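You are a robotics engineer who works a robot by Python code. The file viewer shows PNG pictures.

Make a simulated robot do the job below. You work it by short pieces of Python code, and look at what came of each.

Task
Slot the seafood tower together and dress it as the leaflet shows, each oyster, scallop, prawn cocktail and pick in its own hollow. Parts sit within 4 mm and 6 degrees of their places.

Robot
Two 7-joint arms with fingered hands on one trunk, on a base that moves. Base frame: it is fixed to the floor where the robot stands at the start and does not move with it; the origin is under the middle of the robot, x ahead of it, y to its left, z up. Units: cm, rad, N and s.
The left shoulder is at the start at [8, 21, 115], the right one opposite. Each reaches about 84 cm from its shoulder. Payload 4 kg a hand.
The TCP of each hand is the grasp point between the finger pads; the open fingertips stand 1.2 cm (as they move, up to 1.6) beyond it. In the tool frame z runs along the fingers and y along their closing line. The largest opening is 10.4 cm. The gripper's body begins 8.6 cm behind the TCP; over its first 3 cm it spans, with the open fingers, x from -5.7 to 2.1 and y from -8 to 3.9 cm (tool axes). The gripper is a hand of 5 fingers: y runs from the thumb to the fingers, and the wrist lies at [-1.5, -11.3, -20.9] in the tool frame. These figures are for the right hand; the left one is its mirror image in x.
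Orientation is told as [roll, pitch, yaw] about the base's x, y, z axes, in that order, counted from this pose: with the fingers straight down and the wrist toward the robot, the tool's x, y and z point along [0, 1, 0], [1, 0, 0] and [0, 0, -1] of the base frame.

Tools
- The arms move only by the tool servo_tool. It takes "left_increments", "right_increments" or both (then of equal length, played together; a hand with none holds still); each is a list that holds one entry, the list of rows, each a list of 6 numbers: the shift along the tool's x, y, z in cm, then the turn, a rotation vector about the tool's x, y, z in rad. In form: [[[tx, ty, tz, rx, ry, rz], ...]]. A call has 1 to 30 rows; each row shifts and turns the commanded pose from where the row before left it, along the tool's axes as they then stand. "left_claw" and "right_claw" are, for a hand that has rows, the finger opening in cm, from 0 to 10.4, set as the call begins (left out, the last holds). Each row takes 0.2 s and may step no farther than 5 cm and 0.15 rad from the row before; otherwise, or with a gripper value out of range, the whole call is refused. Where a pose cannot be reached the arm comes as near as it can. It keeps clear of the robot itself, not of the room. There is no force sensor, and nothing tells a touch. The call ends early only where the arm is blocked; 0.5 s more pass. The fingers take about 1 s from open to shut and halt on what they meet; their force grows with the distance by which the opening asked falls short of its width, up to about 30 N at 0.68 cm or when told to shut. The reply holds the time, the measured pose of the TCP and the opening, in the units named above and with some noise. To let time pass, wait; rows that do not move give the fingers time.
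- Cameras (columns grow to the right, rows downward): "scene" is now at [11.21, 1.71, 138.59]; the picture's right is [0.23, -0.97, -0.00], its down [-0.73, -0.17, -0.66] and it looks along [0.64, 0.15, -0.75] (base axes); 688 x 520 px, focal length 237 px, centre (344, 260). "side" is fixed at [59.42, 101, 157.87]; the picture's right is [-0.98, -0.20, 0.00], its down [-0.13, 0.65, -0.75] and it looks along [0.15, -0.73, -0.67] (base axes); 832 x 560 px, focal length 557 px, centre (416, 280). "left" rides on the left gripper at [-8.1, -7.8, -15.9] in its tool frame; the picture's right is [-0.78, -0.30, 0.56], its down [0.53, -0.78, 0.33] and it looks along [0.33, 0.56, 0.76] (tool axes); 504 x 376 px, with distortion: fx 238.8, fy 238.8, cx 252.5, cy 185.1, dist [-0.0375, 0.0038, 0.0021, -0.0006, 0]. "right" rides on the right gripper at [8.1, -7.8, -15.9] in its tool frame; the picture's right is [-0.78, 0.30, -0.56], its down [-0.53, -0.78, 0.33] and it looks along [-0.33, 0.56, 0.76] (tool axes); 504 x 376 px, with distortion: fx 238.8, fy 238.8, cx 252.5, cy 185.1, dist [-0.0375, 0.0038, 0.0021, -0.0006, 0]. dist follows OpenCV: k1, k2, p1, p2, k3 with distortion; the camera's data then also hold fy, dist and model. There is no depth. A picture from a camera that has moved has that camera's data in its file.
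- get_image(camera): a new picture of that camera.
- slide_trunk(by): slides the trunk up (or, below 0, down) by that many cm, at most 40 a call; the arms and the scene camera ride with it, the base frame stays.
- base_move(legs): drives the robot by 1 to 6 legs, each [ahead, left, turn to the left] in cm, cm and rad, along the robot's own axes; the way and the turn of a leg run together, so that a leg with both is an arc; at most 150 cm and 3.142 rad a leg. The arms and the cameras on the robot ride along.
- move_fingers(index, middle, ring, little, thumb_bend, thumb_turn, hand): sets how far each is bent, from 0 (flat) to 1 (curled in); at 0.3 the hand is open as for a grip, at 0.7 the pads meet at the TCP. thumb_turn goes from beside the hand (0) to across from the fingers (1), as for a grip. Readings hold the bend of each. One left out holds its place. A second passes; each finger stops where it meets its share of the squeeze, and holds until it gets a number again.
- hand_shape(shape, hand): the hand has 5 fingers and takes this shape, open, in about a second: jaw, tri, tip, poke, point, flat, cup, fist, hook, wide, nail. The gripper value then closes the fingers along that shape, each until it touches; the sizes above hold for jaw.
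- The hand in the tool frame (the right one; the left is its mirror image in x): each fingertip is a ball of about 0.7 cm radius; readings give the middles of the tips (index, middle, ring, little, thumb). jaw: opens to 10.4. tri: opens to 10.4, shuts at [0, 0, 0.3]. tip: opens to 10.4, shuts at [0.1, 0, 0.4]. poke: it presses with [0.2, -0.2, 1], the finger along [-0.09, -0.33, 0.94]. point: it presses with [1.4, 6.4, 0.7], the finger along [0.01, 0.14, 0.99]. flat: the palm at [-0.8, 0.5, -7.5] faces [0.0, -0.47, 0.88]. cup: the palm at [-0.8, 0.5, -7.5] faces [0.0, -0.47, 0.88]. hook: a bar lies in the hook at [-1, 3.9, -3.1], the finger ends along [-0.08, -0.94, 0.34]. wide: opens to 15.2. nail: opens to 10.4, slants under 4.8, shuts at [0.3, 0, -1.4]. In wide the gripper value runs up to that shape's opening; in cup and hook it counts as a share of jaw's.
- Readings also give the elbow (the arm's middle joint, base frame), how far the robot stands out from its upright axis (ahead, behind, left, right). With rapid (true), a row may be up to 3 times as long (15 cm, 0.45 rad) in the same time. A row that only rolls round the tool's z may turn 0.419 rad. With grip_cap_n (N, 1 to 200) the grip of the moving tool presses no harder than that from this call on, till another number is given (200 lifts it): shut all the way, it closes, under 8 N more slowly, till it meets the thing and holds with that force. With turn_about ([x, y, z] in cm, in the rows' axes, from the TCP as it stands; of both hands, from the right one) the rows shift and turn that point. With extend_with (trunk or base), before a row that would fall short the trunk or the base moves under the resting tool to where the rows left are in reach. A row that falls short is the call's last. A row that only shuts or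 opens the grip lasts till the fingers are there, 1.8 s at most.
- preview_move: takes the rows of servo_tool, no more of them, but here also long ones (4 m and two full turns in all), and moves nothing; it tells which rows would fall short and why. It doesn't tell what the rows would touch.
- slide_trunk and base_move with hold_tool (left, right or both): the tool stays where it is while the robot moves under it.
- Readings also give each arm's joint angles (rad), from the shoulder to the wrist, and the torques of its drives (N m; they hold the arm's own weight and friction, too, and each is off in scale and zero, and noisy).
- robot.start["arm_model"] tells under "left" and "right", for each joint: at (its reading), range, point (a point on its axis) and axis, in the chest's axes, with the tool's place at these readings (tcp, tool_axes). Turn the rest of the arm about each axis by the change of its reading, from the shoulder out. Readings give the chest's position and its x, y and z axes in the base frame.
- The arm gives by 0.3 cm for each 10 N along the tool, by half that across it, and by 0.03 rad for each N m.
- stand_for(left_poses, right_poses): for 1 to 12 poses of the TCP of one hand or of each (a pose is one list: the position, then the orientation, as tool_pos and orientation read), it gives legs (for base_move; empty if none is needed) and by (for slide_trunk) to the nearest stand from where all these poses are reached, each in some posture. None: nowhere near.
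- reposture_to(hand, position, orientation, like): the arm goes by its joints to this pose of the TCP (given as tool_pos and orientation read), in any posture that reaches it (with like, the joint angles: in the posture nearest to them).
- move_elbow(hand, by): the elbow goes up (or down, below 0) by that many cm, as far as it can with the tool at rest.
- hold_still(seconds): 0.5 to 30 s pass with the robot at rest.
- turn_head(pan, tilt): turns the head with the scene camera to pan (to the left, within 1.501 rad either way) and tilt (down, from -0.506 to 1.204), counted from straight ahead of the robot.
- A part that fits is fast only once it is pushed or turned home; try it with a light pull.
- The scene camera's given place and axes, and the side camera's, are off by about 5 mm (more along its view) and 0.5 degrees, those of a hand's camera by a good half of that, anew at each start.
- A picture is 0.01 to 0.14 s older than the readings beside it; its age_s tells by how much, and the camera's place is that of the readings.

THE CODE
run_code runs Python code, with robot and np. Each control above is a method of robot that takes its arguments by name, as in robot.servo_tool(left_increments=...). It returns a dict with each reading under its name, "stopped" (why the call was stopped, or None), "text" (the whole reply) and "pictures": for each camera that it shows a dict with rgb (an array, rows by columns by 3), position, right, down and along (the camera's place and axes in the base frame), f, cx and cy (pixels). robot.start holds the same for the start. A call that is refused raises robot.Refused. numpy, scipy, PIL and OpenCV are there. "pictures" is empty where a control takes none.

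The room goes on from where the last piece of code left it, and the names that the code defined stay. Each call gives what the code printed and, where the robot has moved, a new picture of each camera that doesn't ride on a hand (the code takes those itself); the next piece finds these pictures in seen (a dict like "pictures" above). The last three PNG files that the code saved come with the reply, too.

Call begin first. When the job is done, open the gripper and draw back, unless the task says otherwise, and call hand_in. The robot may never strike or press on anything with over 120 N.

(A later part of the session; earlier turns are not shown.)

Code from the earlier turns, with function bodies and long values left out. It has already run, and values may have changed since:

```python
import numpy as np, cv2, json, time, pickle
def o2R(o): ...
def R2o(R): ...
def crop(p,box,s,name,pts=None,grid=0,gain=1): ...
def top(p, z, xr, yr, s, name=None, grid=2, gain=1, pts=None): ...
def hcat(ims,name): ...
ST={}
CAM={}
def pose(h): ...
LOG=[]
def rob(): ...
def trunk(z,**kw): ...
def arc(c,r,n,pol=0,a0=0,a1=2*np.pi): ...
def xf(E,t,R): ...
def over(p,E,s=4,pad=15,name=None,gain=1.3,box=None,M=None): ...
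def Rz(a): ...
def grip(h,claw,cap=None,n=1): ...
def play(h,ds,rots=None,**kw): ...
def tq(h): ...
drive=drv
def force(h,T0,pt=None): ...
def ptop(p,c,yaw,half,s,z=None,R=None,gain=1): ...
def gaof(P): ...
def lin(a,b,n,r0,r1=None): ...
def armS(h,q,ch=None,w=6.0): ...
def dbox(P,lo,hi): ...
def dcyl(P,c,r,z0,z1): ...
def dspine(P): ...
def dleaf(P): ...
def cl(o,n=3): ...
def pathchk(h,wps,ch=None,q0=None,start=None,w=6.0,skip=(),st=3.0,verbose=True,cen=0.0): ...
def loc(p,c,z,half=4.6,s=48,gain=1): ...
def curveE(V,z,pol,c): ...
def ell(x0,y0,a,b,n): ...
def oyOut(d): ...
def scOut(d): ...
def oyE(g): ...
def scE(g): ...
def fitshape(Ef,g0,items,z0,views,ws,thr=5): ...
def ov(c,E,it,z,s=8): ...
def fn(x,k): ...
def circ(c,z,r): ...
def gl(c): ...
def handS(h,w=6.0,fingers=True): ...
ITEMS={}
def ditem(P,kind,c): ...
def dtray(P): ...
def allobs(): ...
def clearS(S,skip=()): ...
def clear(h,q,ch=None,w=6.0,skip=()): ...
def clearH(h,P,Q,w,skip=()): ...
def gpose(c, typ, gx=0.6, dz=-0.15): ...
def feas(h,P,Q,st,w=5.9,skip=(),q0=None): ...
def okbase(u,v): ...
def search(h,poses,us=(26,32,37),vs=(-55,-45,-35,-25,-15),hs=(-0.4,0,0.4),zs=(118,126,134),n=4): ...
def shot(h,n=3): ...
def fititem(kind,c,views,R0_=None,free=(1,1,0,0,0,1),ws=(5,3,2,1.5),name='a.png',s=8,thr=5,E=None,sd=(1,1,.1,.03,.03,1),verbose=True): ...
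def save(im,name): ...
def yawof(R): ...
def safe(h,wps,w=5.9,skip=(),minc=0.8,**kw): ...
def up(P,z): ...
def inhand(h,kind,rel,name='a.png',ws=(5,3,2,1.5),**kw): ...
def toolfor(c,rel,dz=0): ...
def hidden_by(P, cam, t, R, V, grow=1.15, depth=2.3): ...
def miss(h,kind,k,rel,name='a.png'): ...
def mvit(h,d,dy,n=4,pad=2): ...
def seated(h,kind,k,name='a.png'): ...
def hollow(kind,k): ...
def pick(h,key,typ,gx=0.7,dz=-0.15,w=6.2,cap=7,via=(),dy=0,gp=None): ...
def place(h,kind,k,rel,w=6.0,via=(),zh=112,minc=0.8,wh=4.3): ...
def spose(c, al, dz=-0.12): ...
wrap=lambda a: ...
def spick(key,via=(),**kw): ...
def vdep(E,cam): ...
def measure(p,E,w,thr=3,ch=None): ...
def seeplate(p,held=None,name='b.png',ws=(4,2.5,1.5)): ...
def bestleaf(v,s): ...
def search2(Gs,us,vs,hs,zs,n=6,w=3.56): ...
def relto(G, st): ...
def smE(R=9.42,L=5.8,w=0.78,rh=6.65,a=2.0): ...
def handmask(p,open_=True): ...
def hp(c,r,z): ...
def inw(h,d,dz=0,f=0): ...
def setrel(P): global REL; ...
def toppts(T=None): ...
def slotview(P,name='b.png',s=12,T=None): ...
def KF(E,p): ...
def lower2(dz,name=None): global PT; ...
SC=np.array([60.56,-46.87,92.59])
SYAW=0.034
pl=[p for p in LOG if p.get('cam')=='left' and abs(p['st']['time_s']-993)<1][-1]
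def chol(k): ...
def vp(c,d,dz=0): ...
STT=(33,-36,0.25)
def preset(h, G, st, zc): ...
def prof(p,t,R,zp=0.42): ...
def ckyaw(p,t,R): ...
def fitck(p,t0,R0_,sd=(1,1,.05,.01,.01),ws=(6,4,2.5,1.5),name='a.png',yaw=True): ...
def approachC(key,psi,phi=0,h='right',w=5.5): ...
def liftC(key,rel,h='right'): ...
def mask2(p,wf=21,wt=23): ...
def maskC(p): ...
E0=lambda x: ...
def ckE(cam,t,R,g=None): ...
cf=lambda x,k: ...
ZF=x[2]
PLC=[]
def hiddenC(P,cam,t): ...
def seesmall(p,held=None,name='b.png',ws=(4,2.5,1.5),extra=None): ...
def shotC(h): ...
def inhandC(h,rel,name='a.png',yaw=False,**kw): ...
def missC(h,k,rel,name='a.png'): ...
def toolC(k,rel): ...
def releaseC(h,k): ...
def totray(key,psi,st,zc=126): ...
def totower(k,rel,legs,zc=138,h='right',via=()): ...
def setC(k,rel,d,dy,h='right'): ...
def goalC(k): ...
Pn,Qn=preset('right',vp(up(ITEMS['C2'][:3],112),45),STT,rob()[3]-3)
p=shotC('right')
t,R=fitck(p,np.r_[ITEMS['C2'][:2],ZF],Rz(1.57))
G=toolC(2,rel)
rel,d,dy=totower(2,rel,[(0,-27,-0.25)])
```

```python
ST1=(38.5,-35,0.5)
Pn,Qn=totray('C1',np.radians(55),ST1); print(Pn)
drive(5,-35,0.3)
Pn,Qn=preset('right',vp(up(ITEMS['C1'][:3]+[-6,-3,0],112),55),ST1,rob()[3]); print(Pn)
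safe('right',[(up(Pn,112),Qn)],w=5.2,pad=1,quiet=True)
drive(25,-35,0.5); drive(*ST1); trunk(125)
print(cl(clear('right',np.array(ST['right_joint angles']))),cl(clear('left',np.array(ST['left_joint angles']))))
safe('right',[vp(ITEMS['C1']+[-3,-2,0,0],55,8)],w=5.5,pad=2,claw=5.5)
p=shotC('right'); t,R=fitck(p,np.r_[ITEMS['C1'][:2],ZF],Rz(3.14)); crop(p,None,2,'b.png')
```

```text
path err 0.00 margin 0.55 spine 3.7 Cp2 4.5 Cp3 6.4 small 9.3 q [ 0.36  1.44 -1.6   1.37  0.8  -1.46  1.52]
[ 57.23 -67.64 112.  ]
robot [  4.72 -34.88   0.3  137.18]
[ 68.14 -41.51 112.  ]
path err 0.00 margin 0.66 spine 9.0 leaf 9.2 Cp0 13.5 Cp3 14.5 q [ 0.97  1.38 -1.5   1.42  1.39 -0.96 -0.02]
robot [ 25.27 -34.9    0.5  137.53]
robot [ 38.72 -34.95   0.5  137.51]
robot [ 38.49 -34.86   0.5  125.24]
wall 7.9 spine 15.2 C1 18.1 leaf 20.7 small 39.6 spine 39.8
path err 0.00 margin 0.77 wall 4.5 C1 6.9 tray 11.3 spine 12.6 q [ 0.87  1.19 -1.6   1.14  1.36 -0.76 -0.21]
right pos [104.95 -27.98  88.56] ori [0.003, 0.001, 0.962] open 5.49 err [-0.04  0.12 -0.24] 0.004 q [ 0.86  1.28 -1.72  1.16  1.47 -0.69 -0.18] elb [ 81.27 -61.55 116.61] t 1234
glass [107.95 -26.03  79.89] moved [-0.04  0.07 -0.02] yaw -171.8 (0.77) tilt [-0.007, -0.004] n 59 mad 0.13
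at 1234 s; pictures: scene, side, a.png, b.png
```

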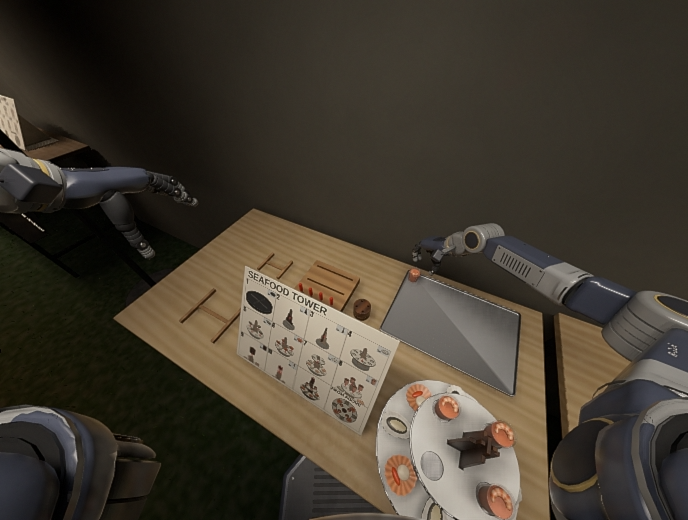

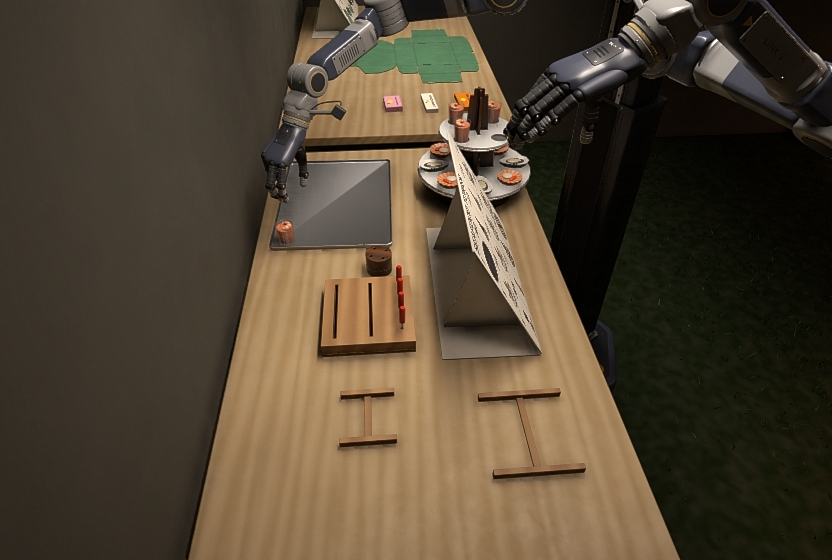

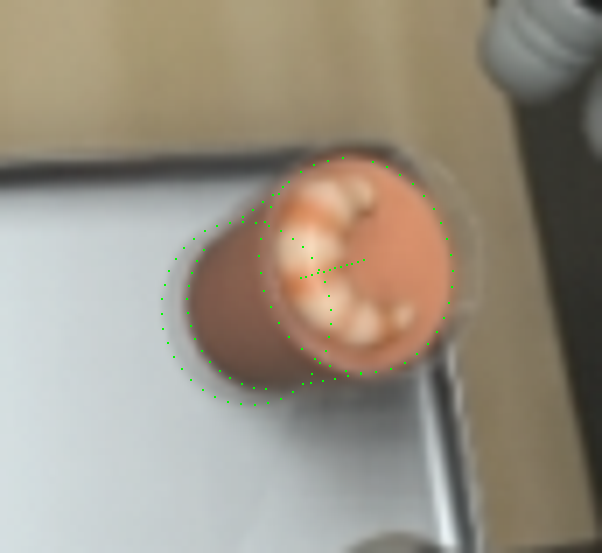

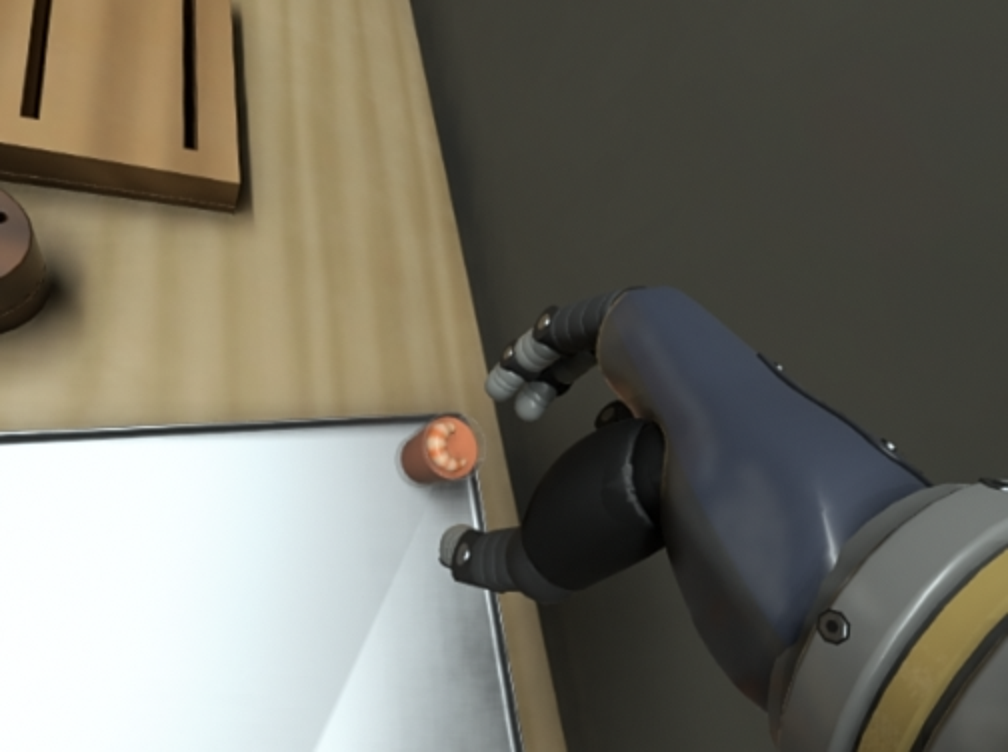

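```python
ims=[]
pw=[p_ for p_ in LOG if p_.get('cam')=='left' and 992<p_['st']['time_s']<1036][::6][:4]
for p_ in [pl]+[q for q in LOG if q.get('cam')=='left' and abs(q['st']['time_s']-1035)<1][-1:]:
    ims.append(top(p_,0,(95,135),(70,130),13,grid=5,gain=2.2))
hcat(ims,'a.png')
for d in(45,55,64,75,85): print(d,cl(clearH('right',np.r_[107.95,-26.03,79.45],o2R([0,0,np.radians(d)]),5.5,('C1',)),2))
```

```text
45 wall 1.6 tray 2.0
55 wall 1.5 tray 2.0
64 wall 1.6 tray 2.0
75 wall 1.9 tray 2.0
85 tray 2.1 wall 2.3
at 1234 s; pictures: a.png
```

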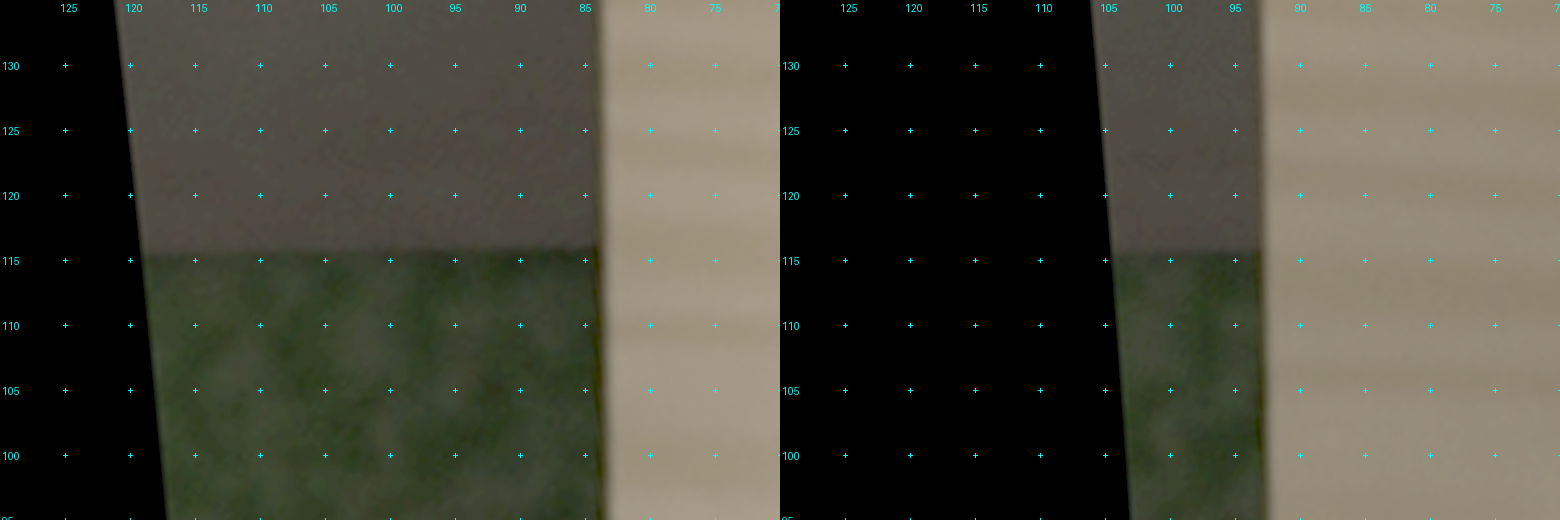

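```python
ITEMS['C1'][:2]=t[:2]; T_=tq('right')
safe('right',[vp(ITEMS['C1']+[-1.5,0,0,0],66,6)],w=5.5,pad=1,quiet=True); T_=tq('right')
safe('right',[vp(ITEMS['C1'],66,6)],w=5.5,st=0.5,pad=2); print('F',force('right',T_))
rel=approachC('C1',np.radians(66),phi=yawof(R))
if np.linalg.norm(rel[0][:2])<0.3: rel=liftC('C1',rel)
G=toolC(1,rel); print(np.degrees(R2o(G[1])),cl(clearH('right',*G,5.2),4))
```

```text
path err 0.00 margin 0.86 wall 3.1 C1 4.9 tray 9.3 table 10.8 q [ 0.72  1.18 -1.54  0.89  1.62 -0.8  -0.64]
path err 0.00 margin 0.76 wall 1.6 C1 5.1 tray 9.3 table 10.8 q [ 0.68  1.19 -1.51  0.79  1.67 -0.81 -0.71]
right pos [108.   -26.13  86.95] ori [0.0, 0.0, 1.153] open 5.49 err [ 0.05 -0.11  0.15] 0.001 q [ 0.69  1.21 -1.54  0.82  1.69 -0.8  -0.69] elb [ 82.31 -56.89 114.38] t 1236
F [-2.91 -3.32  3.95]
path err 0.00 margin 0.67 wall 1.6 C1 1.9 tray 5.8 table 7.3 q [ 0.64  1.12 -1.46  0.7   1.66 -0.78 -0.8 ]
glass [108.   -25.98  79.9 ] moved [ 0.05  0.05 -0.01] yaw -172.1 (0.77) tilt [-0.004, -0.001] n 56 mad 0.10
glass [107.98 -26.03  79.94] moved [-0.02 -0.05  0.04] yaw -171.9 (0.74) tilt [-0.005, -0.002] n 57 mad 0.14
to go [-0.07 -0.   -2.06]
down to 79.47 [-0.06 -0.19 -0.14 -0.02] [-0.6  -0.35 -0.38 -0.11  0.11  0.   -0.05]
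glass [107.95 -26.04  79.96] moved [-0.03 -0.01  0.02] yaw -171.9 (0.68) tilt [-0.008, -0.002] n 46 mad 0.11
in tool [ 0.08 -0.05 -0.48]
right open 3.33 tips [[0.9, 2.24, 0.37], [-0.86, 2.3, 0.34], [-2.51, -0.61, -6.27], [-3.62, -0.79, -6.67], [-0.01, -2.54, 0.28]] bend [0.58, 0.58, 0.99, 1.0, 0.56, 1.0]
glass [107.87 -26.12  80.  ] moved [-0.07 -0.09  0.04] yaw -171.9 (0.00) tilt [-0.001, -0.001] n 43 mad 0.09
  in tool [ 0.11 -0.17 -0.52] open 3.33
glass [107.84 -26.17  86.51] moved [-0.01 -0.01  0.01] yaw -172.0 (0.00) tilt [0.01, -0.008] n 39 mad 0.05
  in tool [ 0.12 -0.18 -0.53] open 3.31
prawn seen off by 0.4 (0.67)
[   0.      0.   -120.11] small 2.1 Cp2 2.4 spine 2.5 Cp0 5.2
at 1246 s; pictures: scene, side, a.png
```

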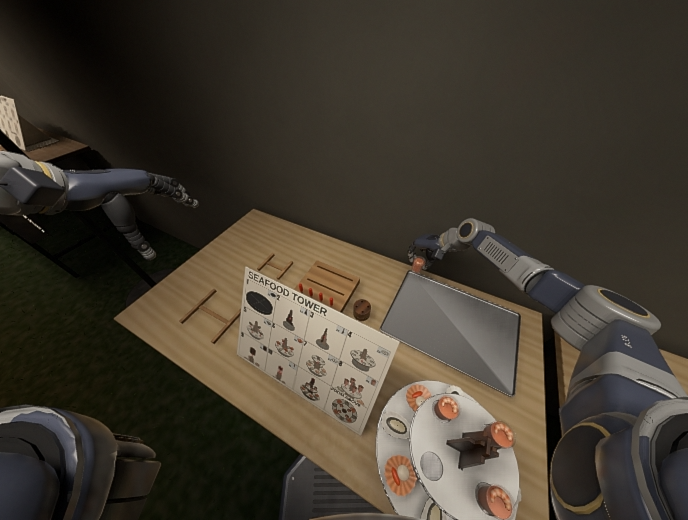

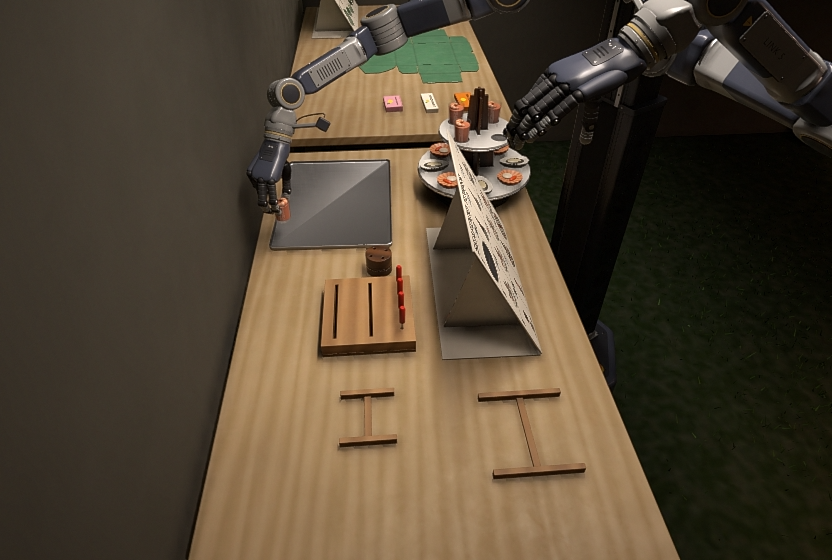

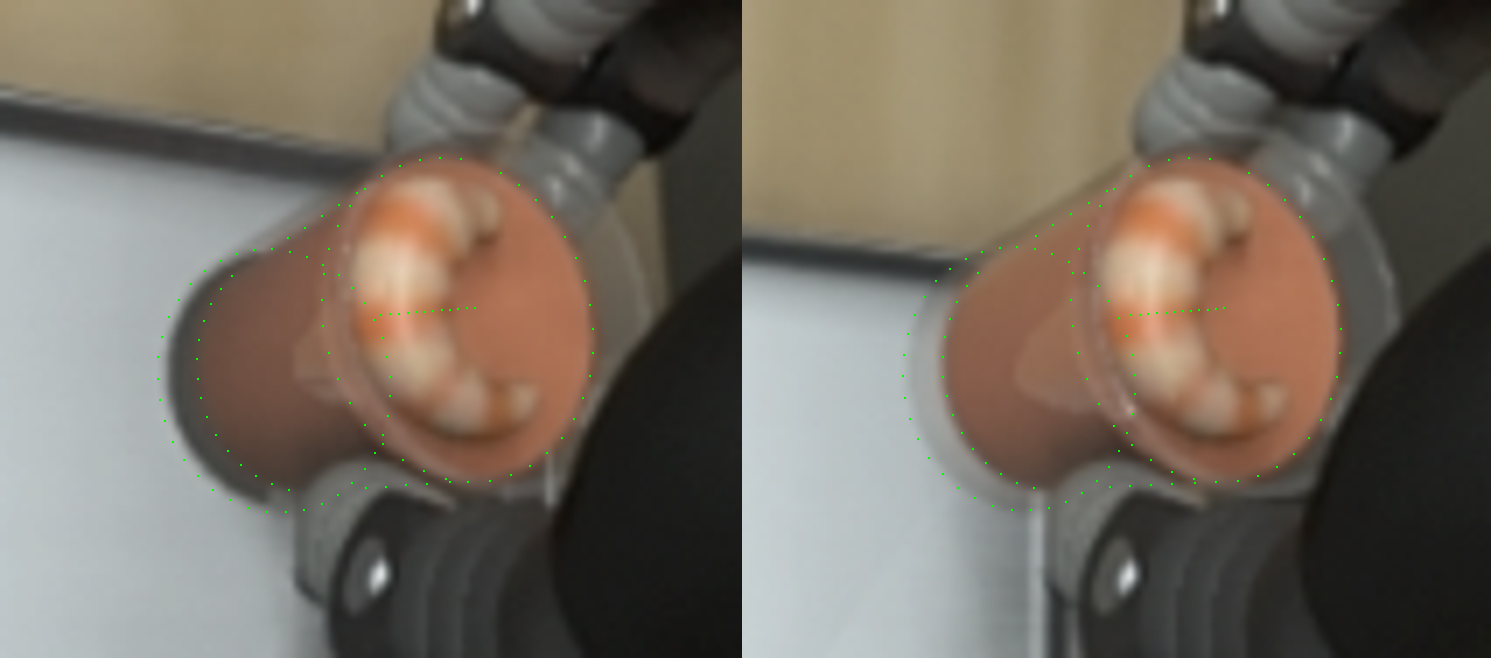

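```python
h='right'; t,R=pose(h); safe(h,[(t+[-6,-3,2],R),(up(t+[-8,-4,0],98),R)],w=3.4,st=1.5,pad=1,quiet=True)
trunk(143); print(pose(h)[0])
drive(0,-20,0.3)
ST2=(31,20,-0.72); G=toolC(1,rel)
Pn,Qn=preset(h,(up(G[0],114),G[1]),ST2,rob()[3]); print(Pn,np.degrees(R2o(Qn)))
safe(h,[(Pn,Qn)],w=3.4,st=2.0,sr=0.08,pad=1)
rel=inhandC(h,rel)
```

```text
path err 0.00 margin 0.85 wall 3.5 tray 9.2 table 10.7 spine 11.8 q [ 1.02  1.28 -1.45  1.42  1.46 -1.02 -0.32]
robot [ 38.6  -34.9    0.5  142.51]
[ 99.94 -29.97 115.59]
robot [ -0.05 -20.22   0.3  142.5 ]
[ 66.01 -32.03 114.  ] [  0.     0.   -61.71]
path err 0.00 margin 0.30 leaf 12.0 spine 15.4 Cp0 16.3 small 20.7 q [ 0.54  1.42 -1.62  1.11  0.86 -1.7   1.95]
right pos [ 66.06 -32.21 113.94] ori [-0.003, 0.004, -1.075] open 3.36 err [ 0.05 -0.18 -0.06] 0.005 q [ 0.55  1.41 -1.62  1.13  0.85 -1.71  1.95] elb [ 41.81 -47.31 138.32] t 1262
glass [ 65.93 -32.33 114.44] moved [-0.16 -0.34 -0.03] yaw 60.4 (0.00) tilt [-0.046, -0.105] n 34 mad 0.21
  in tool [-0.18  0.05 -0.5 ] open 3.36
at 1261 s; pictures: scene, side, a.png
```

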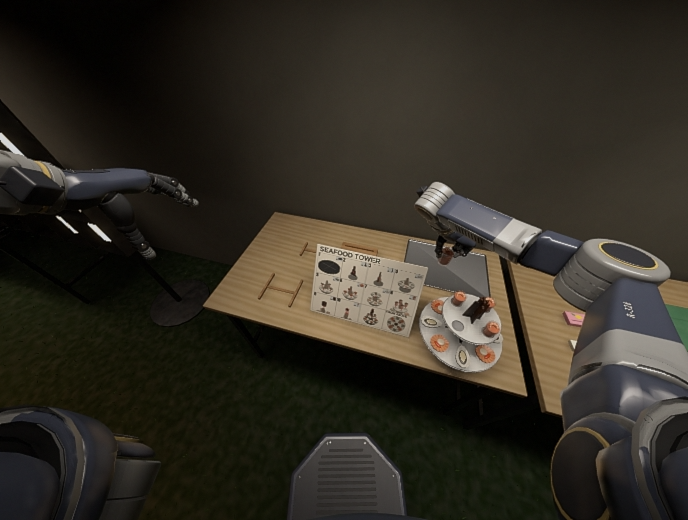

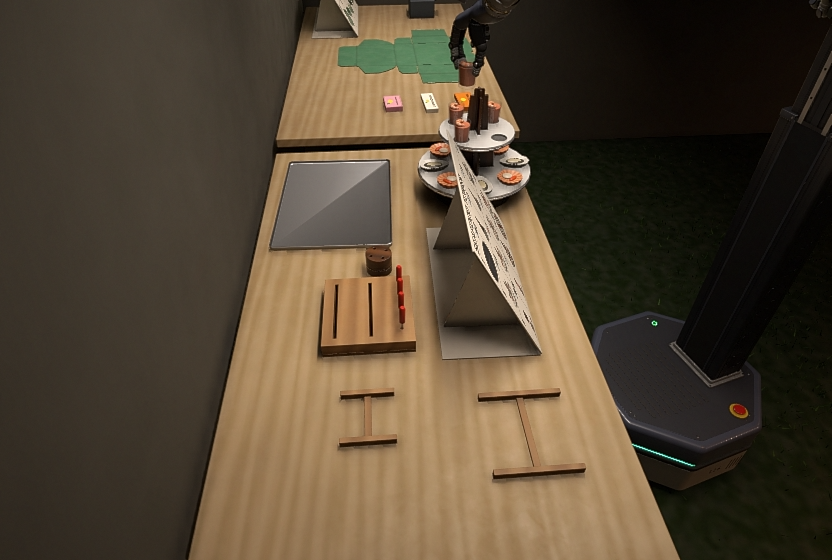

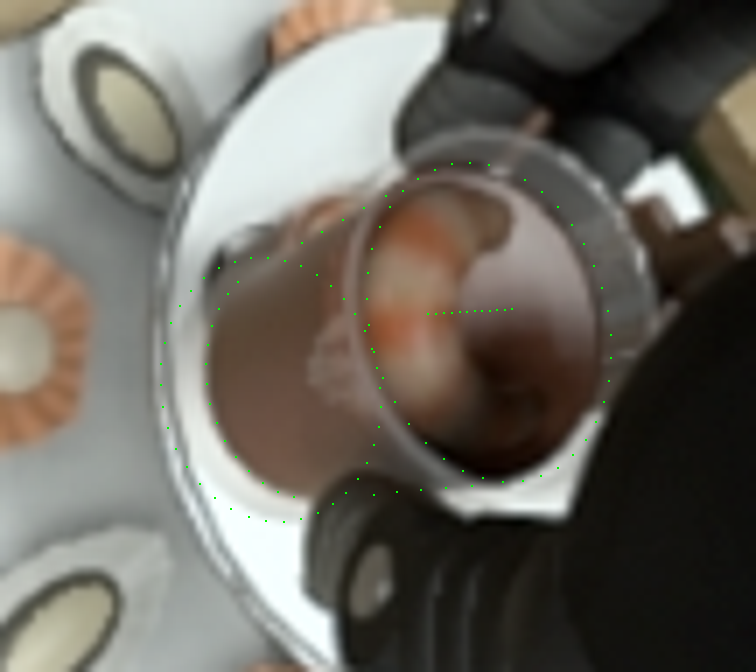

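```python
pn=inhandC.p; p0=[q for q in LOG if q.get('cam')=='right' and 'mask' in q and abs(q['st']['time_s']-1246)<1.5][-1]
tt,TR=p0['tool']; t,R=fitck(p0,tt+TR@[0.12,-0.18,-0.53],Rz(np.radians(-172)),sd=(1,1,.04,.04,.04),name=None,yaw=False); rel=((t-tt)@TR,TR.T@R); REL1=rel
def drawrel(p,rel,s=9,box=(196,192,288,272)):
    tt,TR=p['tool']; t,R=tt+TR@rel[0],TR@rel[1]
    return over(p,np.vstack([xf(ckE(p['position'],t,R),t,R)[:,:10],xf(arc([0,0,0.85],2.0,50),t,R),xf(arc([0,0,-4.4],1.72,40),t,R)]),s,box=box,gain=1.4)
hcat([drawrel(p0,rel),drawrel(pn,rel)],'a.png')
```

```text
glass [108.18 -26.05  86.45] moved [ 0.34  0.13 -0.06] yaw -172.0 (0.00) tilt [0.123, 0.031] n 47 mad 0.21
at 1261 s; pictures: a.png
```

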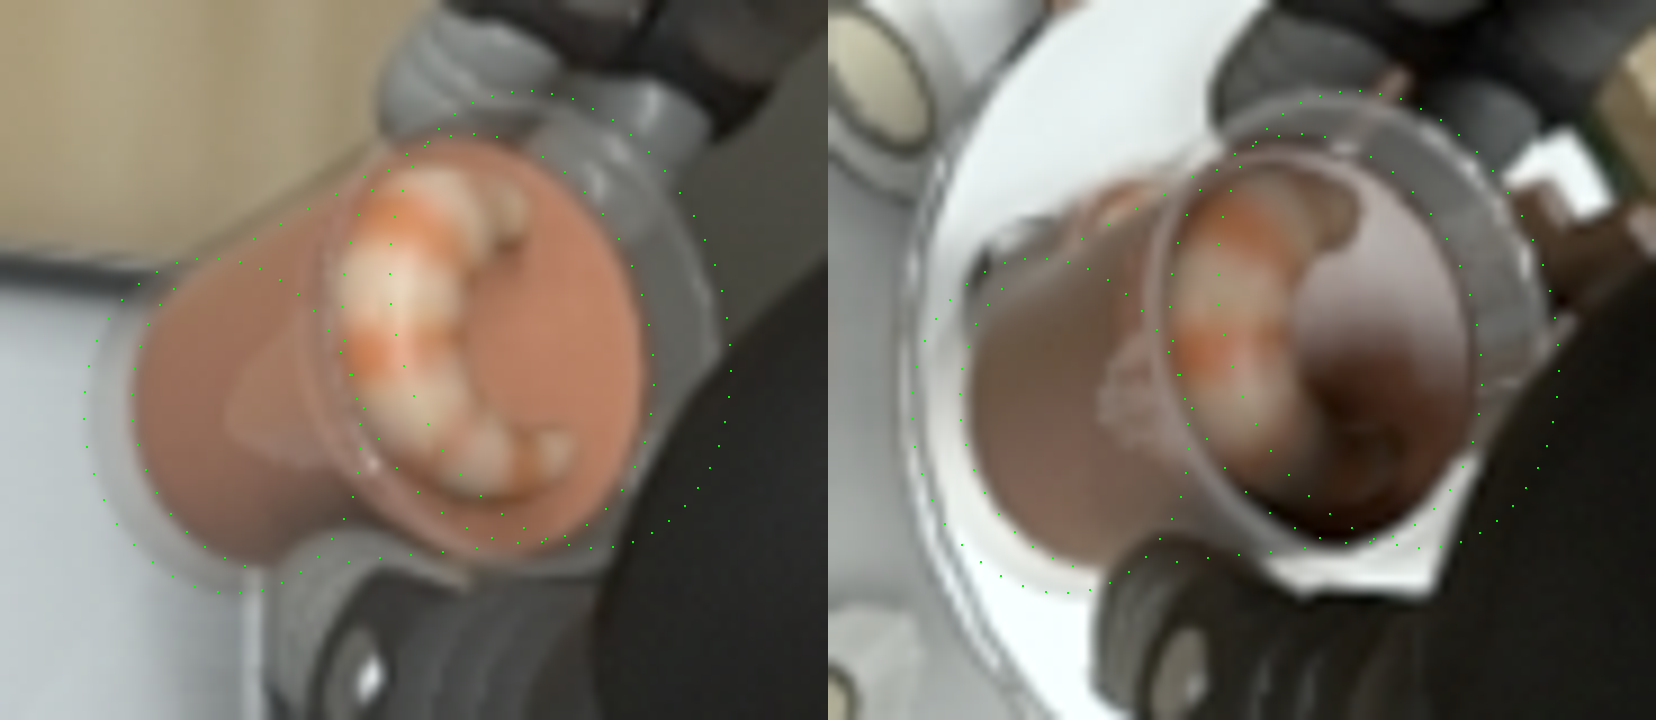

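```python
tt,TR=p0['tool']; t,R=fitck(p0,tt+TR@[0.12,-0.18,-0.53],Rz(np.radians(-172)),sd=(.1,.1,.03,.01,.01),ws=(2,1.5),name=None,yaw=False); rel=((t-tt)@TR,TR.T@R); REL1=rel; print(rel[0])
im0=drawrel(p0,rel); _inhandC=inhandC
def inhandC(h,rel,name='a.png',**kw):
    p=shotC(h); tt,TR=p['tool']; inhandC.p=p; inhandC.w=(tt+TR@rel[0],TR@rel[1]); print('  glass by hand pose',inhandC.w[0],'open',ST[h+'_opening'])
    if name: hcat([im0,drawrel(p,rel)],name)
    return rel
G=toolC(1,rel)
drive(0,0,-0.72); drive(20,16,-0.72); drive(*ST2); print(pose(h)[0],cl(clear(h,np.array(ST['right_joint angles']))),cl(clear('left',np.array(ST['left_joint angles']))))
safe(h,[(up(G[0],112),G[1]),(G[0]+[0,0,3.2],G[1])],w=3.4,st=1.2,pad=2)
rel,d,dy=missC(h,1,rel)
```

```text
glass [107.83 -26.17  86.52] moved [-0.01  0.    0.01] yaw -172.0 (0.00) tilt [0.008, -0.006] n 40 mad 0.06
[ 0.13 -0.18 -0.54]
robot [  0.17  -0.73  -0.74 142.77]
robot [ 20.29  16.31  -0.72 142.81]
robot [ 31.32  20.07  -0.72 142.63]
[ 55.36 -42.38 113.85] spine 10.9 Cp2 15.9 Cp0 16.7 wall 24.4 panel 25.9 leaf 38.2
path err 0.00 margin 0.35 spine 2.6 Cp2 4.0 small 5.3 Cp0 5.9 q [ 0.44  1.14 -1.68  0.83  0.69 -1.43  2.  ]
right pos [ 55.38 -42.54  98.8 ] ori [0.001, 0.001, -2.101] open 3.36 err [-0.16 -0.08 -0.26] 0.006 q [ 0.43  1.15 -1.72  0.83  0.72 -1.42  2.02] elb [ 31.71 -26.82 130.89] t 1274
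  glass by hand pose [ 55.57 -42.5   99.46] open 3.36
tier seen at [0.03 0.19 0.08] yaw 0.007 n 98 mad 0.31
  foot to go [ 0.14  0.31 -2.98] dyaw 0.010
at 1274 s; pictures: scene, side, a.png, b.png
```

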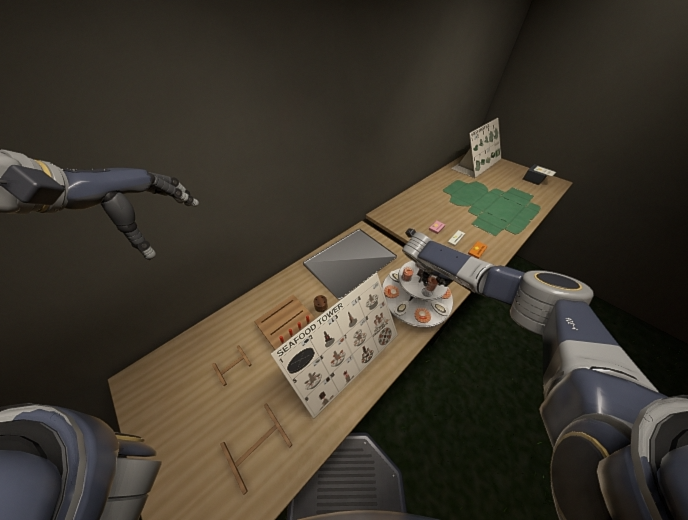

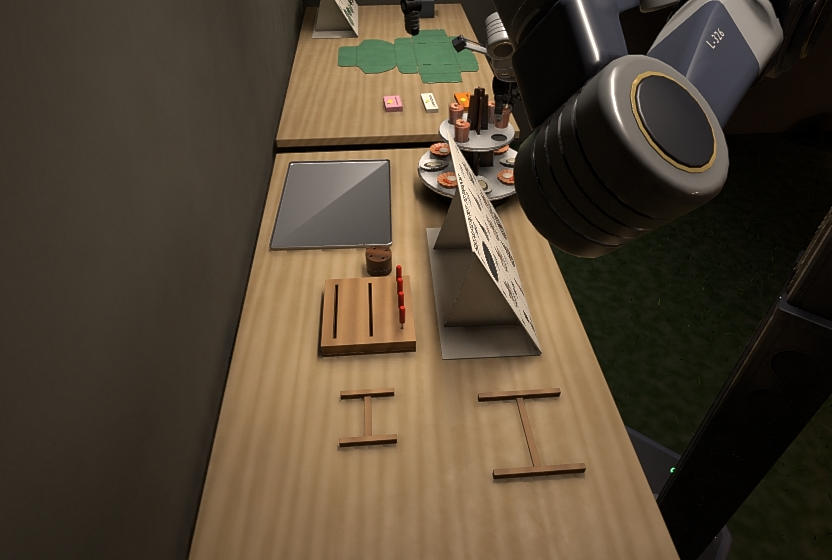

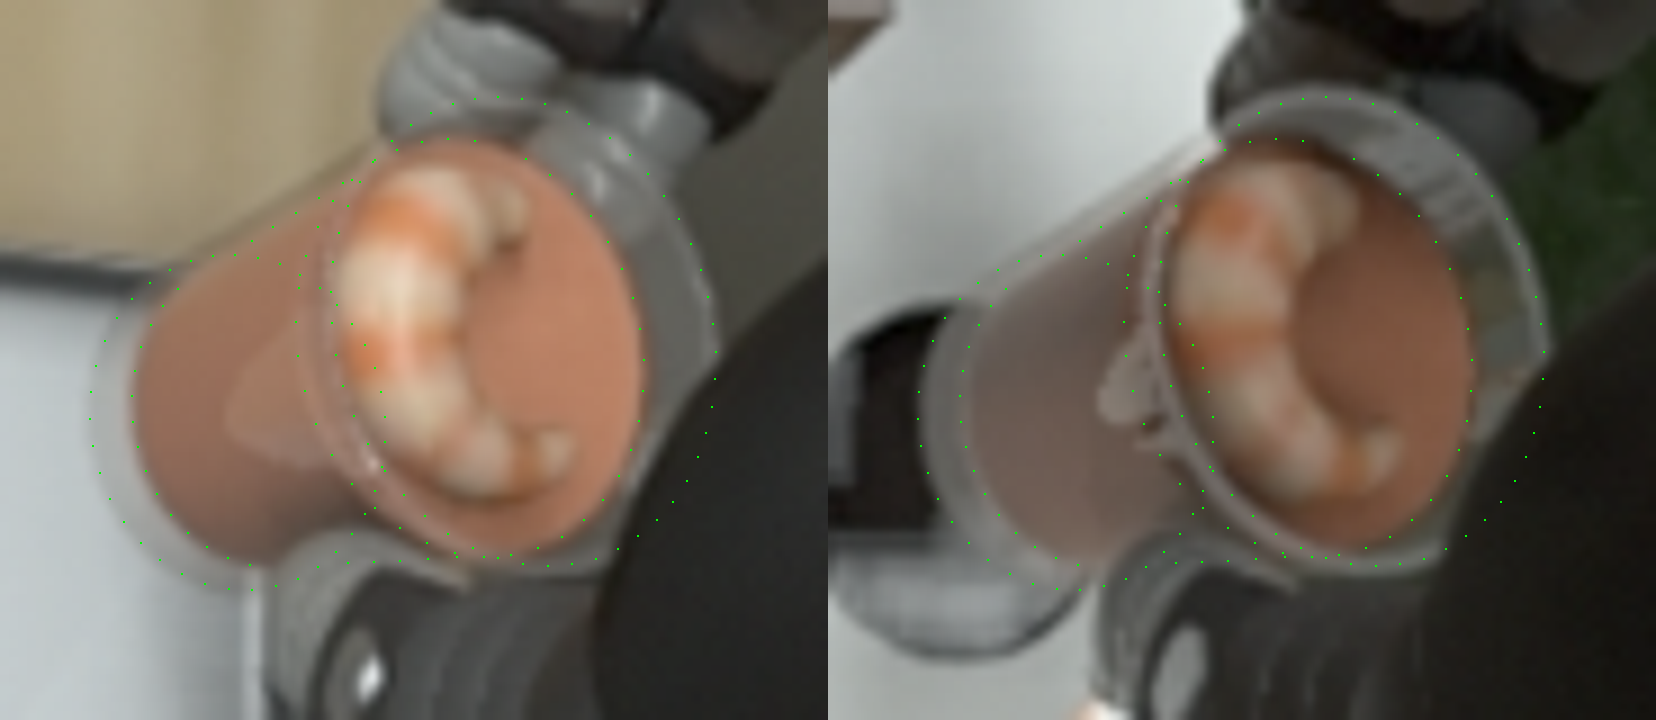

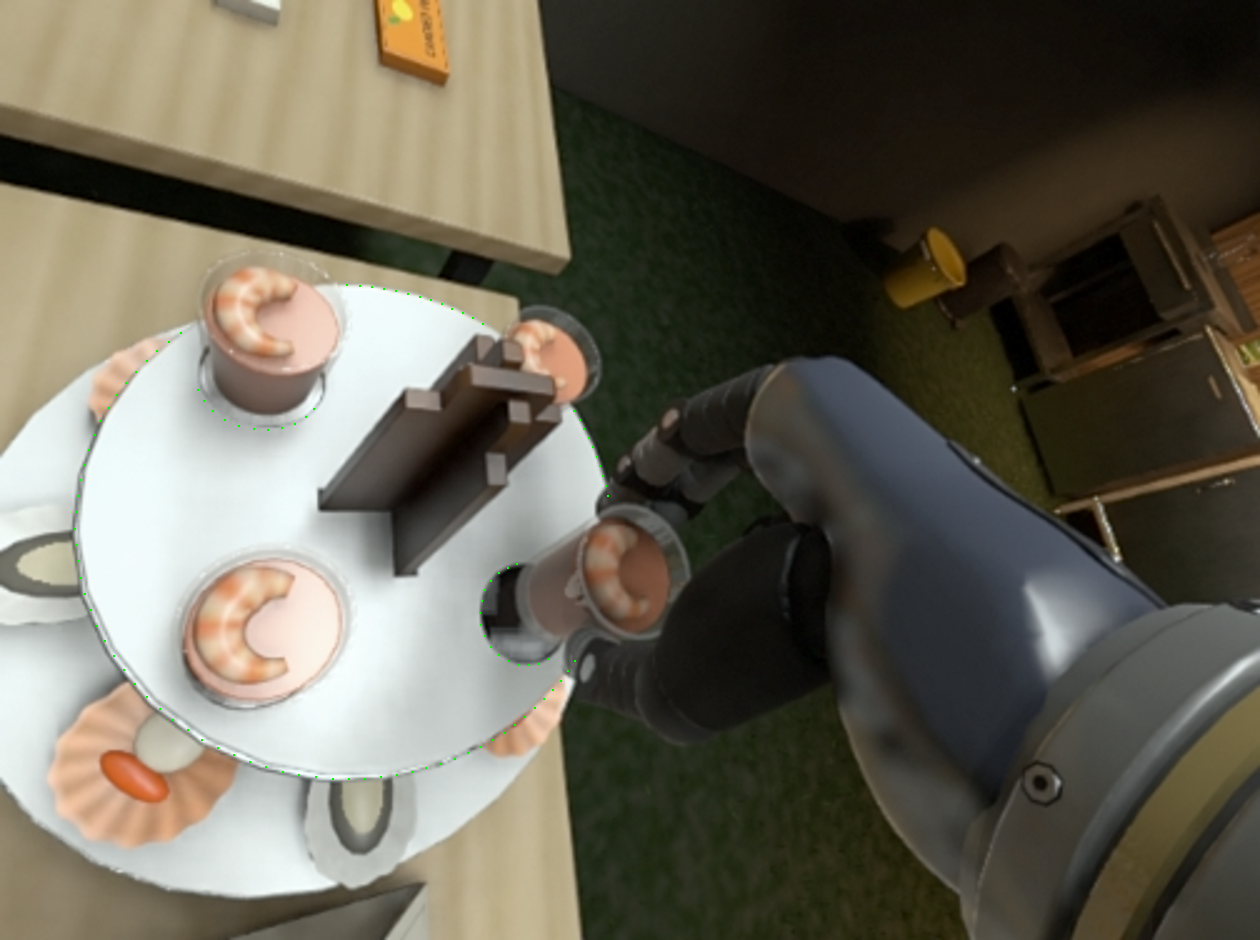

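```python
def releaseC(h,k):
    t,R=inhandC.w; grip(h,5.2,7,2)
    p=shotC(h); tt,TR=p['tool']; im=drawrel(p,((t-[0,0,0.1]-tt)@TR,TR.T@R))
    play(h,[[0,0,0.4]]*5+[[0,0,1.0]]*2+[[0,0,0]]*2)
    p=shotC(h); t1,R1=fitck(p,t-[0,0,0.1],R,sd=(.3,.3,.05,.01,.01),ws=(3,2,1.5),name=None,yaw=False); save(hcat([im,fitck.im],None),'a.png')
    p['mask']=mask2(p,26,28); pt,pR=seesmall(p,t1); c=goalC(k); T=pt+pR@Rz(-SYAW)@(c[:3]-SC)
    print('PLACED off by',t1-T)
    PLC.append(goalC(k)[:3]); ITEMS['Cp%d'%k]=np.r_[chol(k)[:2],97.5,0]
setC(1,rel,d,dy)
```

```text
glass by hand pose [ 55.82 -42.24  97.92] open 3.36
tier seen at [0.03 0.04 0.02] yaw 0.002 n 92 mad 0.30
  foot to go [-0.1  -0.07 -1.51] dyaw 0.005
  glass by hand pose [ 55.64 -42.21  96.9 ] open 3.36
tier seen at [-0.06  0.05  0.02] yaw 0.001 n 92 mad 0.27
  foot to go [-0.   -0.09 -0.49] dyaw 0.005
  F [-0.2   0.64  1.91]
  glass by hand pose [ 55.74 -42.24  96.51] open 3.34
tier seen at [-0.    0.06  0.  ] yaw -0.001 n 91 mad 0.24
  foot to go [-0.04 -0.04 -0.11] dyaw 0.003
  F [ 0.44 -1.11 -4.02]
right open 5.16 tips [[0.89, 3.33, 0.38], [-0.78, 3.43, 0.38], [-2.49, -0.63, -5.7], [-3.53, -0.9, -6.4], [-0.04, -3.48, 0.32]] bend [0.5, 0.5, 0.96, 0.98, 0.5, 1.0]
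glass [ 55.55 -42.32  96.37] moved [-0.19 -0.08 -0.04] yaw 1.7 (0.00) tilt [-0.014, 0.005] n 40 mad 0.19
tier seen at [-0.04  0.07  0.01] yaw -0.002 n 102 mad 0.27
PLACED off by [-0.16 -0.02 -0.03]
at 1281 s; pictures: scene, side, a.png, b.png
```

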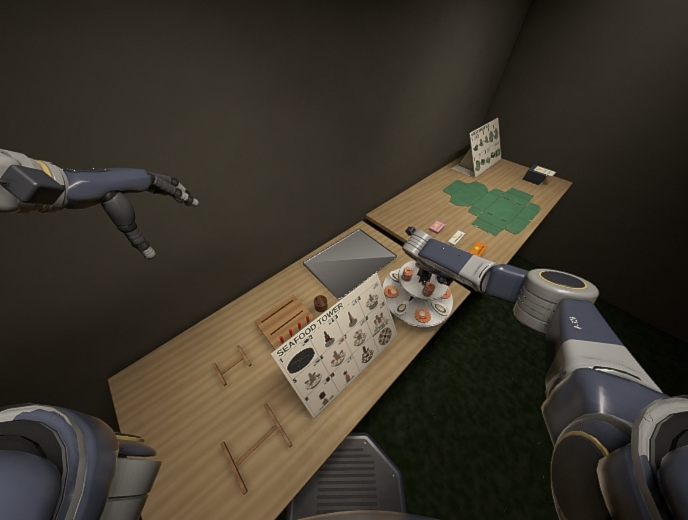

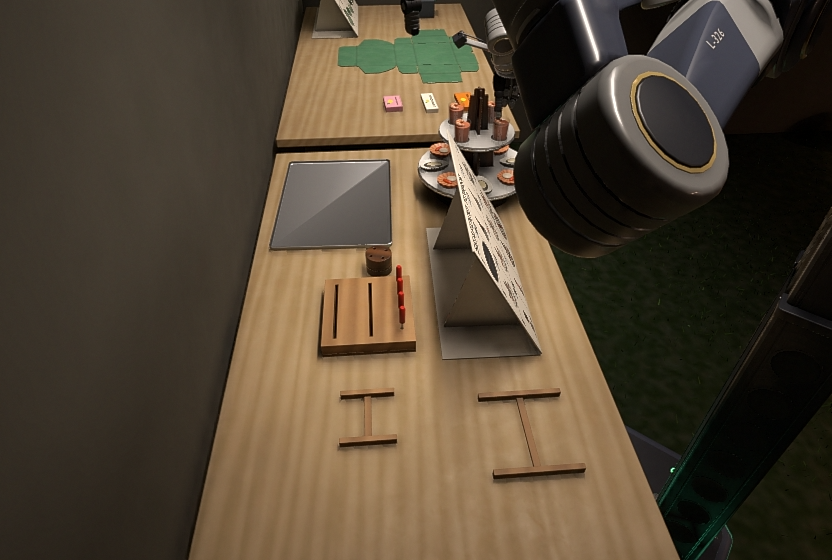

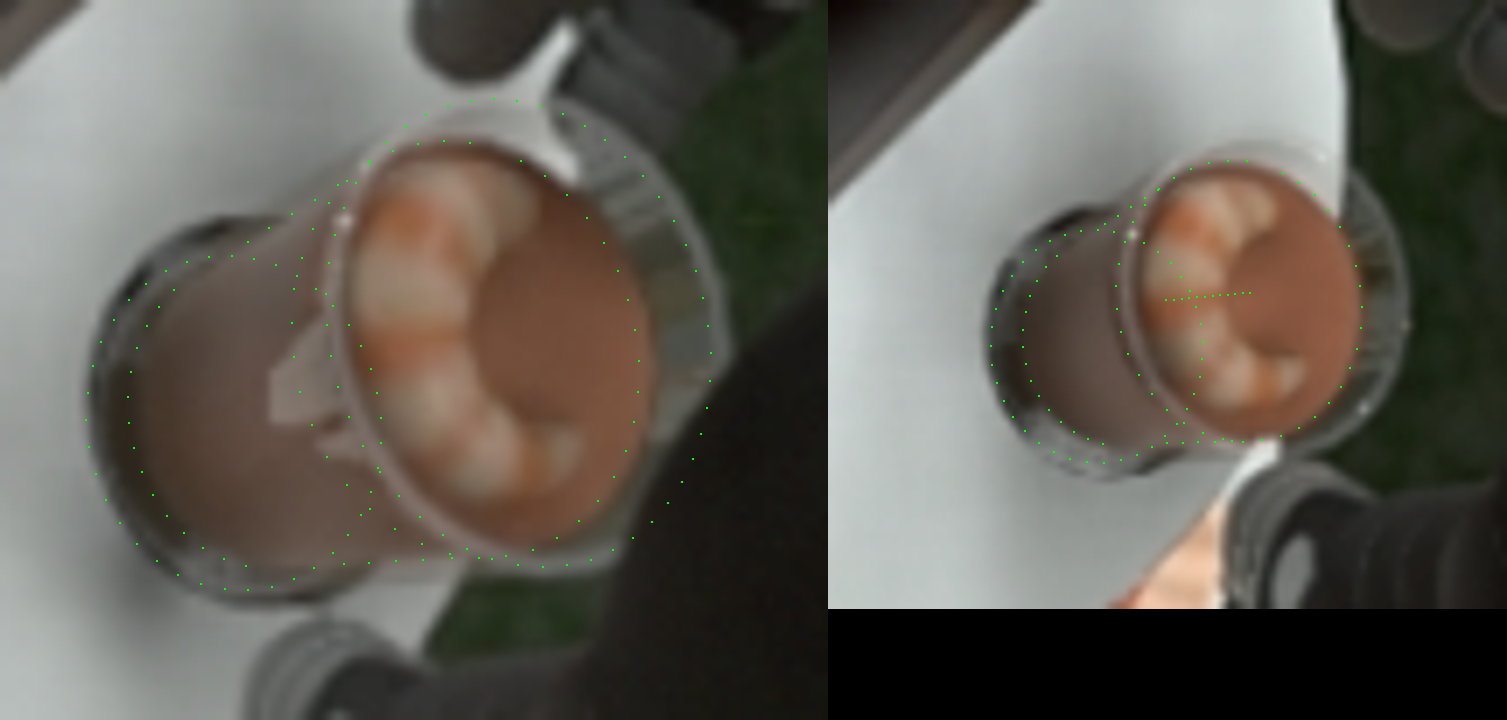

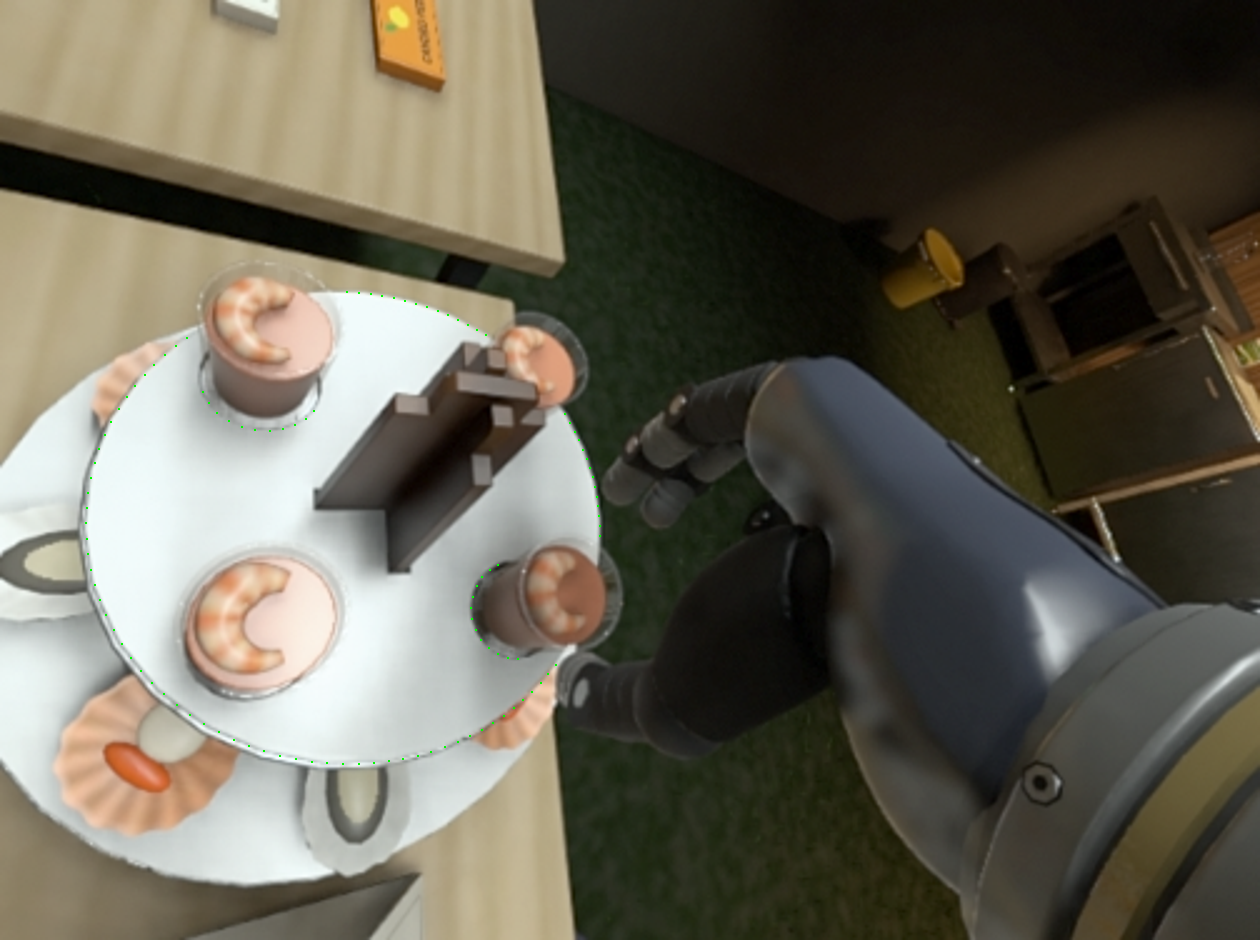

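```python
inhandC=_inhandC
h='right'; t,R=pose(h); safe(h,[(up(t,114),R)],w=5.2,st=1.5,pad=1,quiet=True)
drive(10,8,-0.72); drive(-3,-20,-0.3)
x,y,a,z=rob(); safe(h,[(np.r_[x,y,0]+Rz(a)@[52,-20,116],o2R([0,0,a+0.2]))],w=5.2,pad=1,quiet=True)
drive(3,-42,0.1)
Q=o2R([0,0,0.3]); cp=np.array([SC[0],SC[1],127.5]); Pt=cp-Q@CAM['right'][0]; print(Pt)
safe(h,[(up(Pt,116),Q),(Pt,Q)],w=5.2,pad=2)
pT=shot(h); crop(pT,None,2.5,'b.png')
save(hcat([ptop(pT,np.r_[SC[:2],96.8],SYAW,9,48),ptop(pT,np.r_[SC[:2],103.18],SYAW,4,108)],None),'a.png')
```

```text
path err 0.00 margin 0.32 spine 3.1 Cp1 4.2 Cp2 5.7 Cp0 7.3 q [ 0.54  1.44 -1.66  1.11  0.89 -1.69  1.97]
robot [  9.66   7.8   -0.73 142.46]
robot [ -2.32 -19.61  -0.29 142.61]
path err 0.00 margin 0.35 spine 19.1 Cp2 19.2 Cp1 21.6 small 23.3 q [ 1.    1.4  -1.65  1.8   0.97 -1.02  0.74]
robot [  2.82 -42.39   0.1  142.33]
[ 70.41 -52.3  111.6 ]
path err 0.00 margin 0.69 spine 10.9 Cp3 13.1 Cp2 15.9 Cp0 16.0 q [ 0.56  1.3  -1.53  1.11  1.04 -0.9   0.47]
right pos [ 70.29 -52.05 111.7 ] ori [-0.004, -0.002, 0.299] open 5.14 err [-0.11  0.25  0.1 ] 0.005 q [ 0.56  1.4  -1.69  1.14  1.13 -0.81  0.55] elb [ 38.19 -77.71 137.65] t 1298
at 1298 s; pictures: scene, side, b.png, a.png
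```

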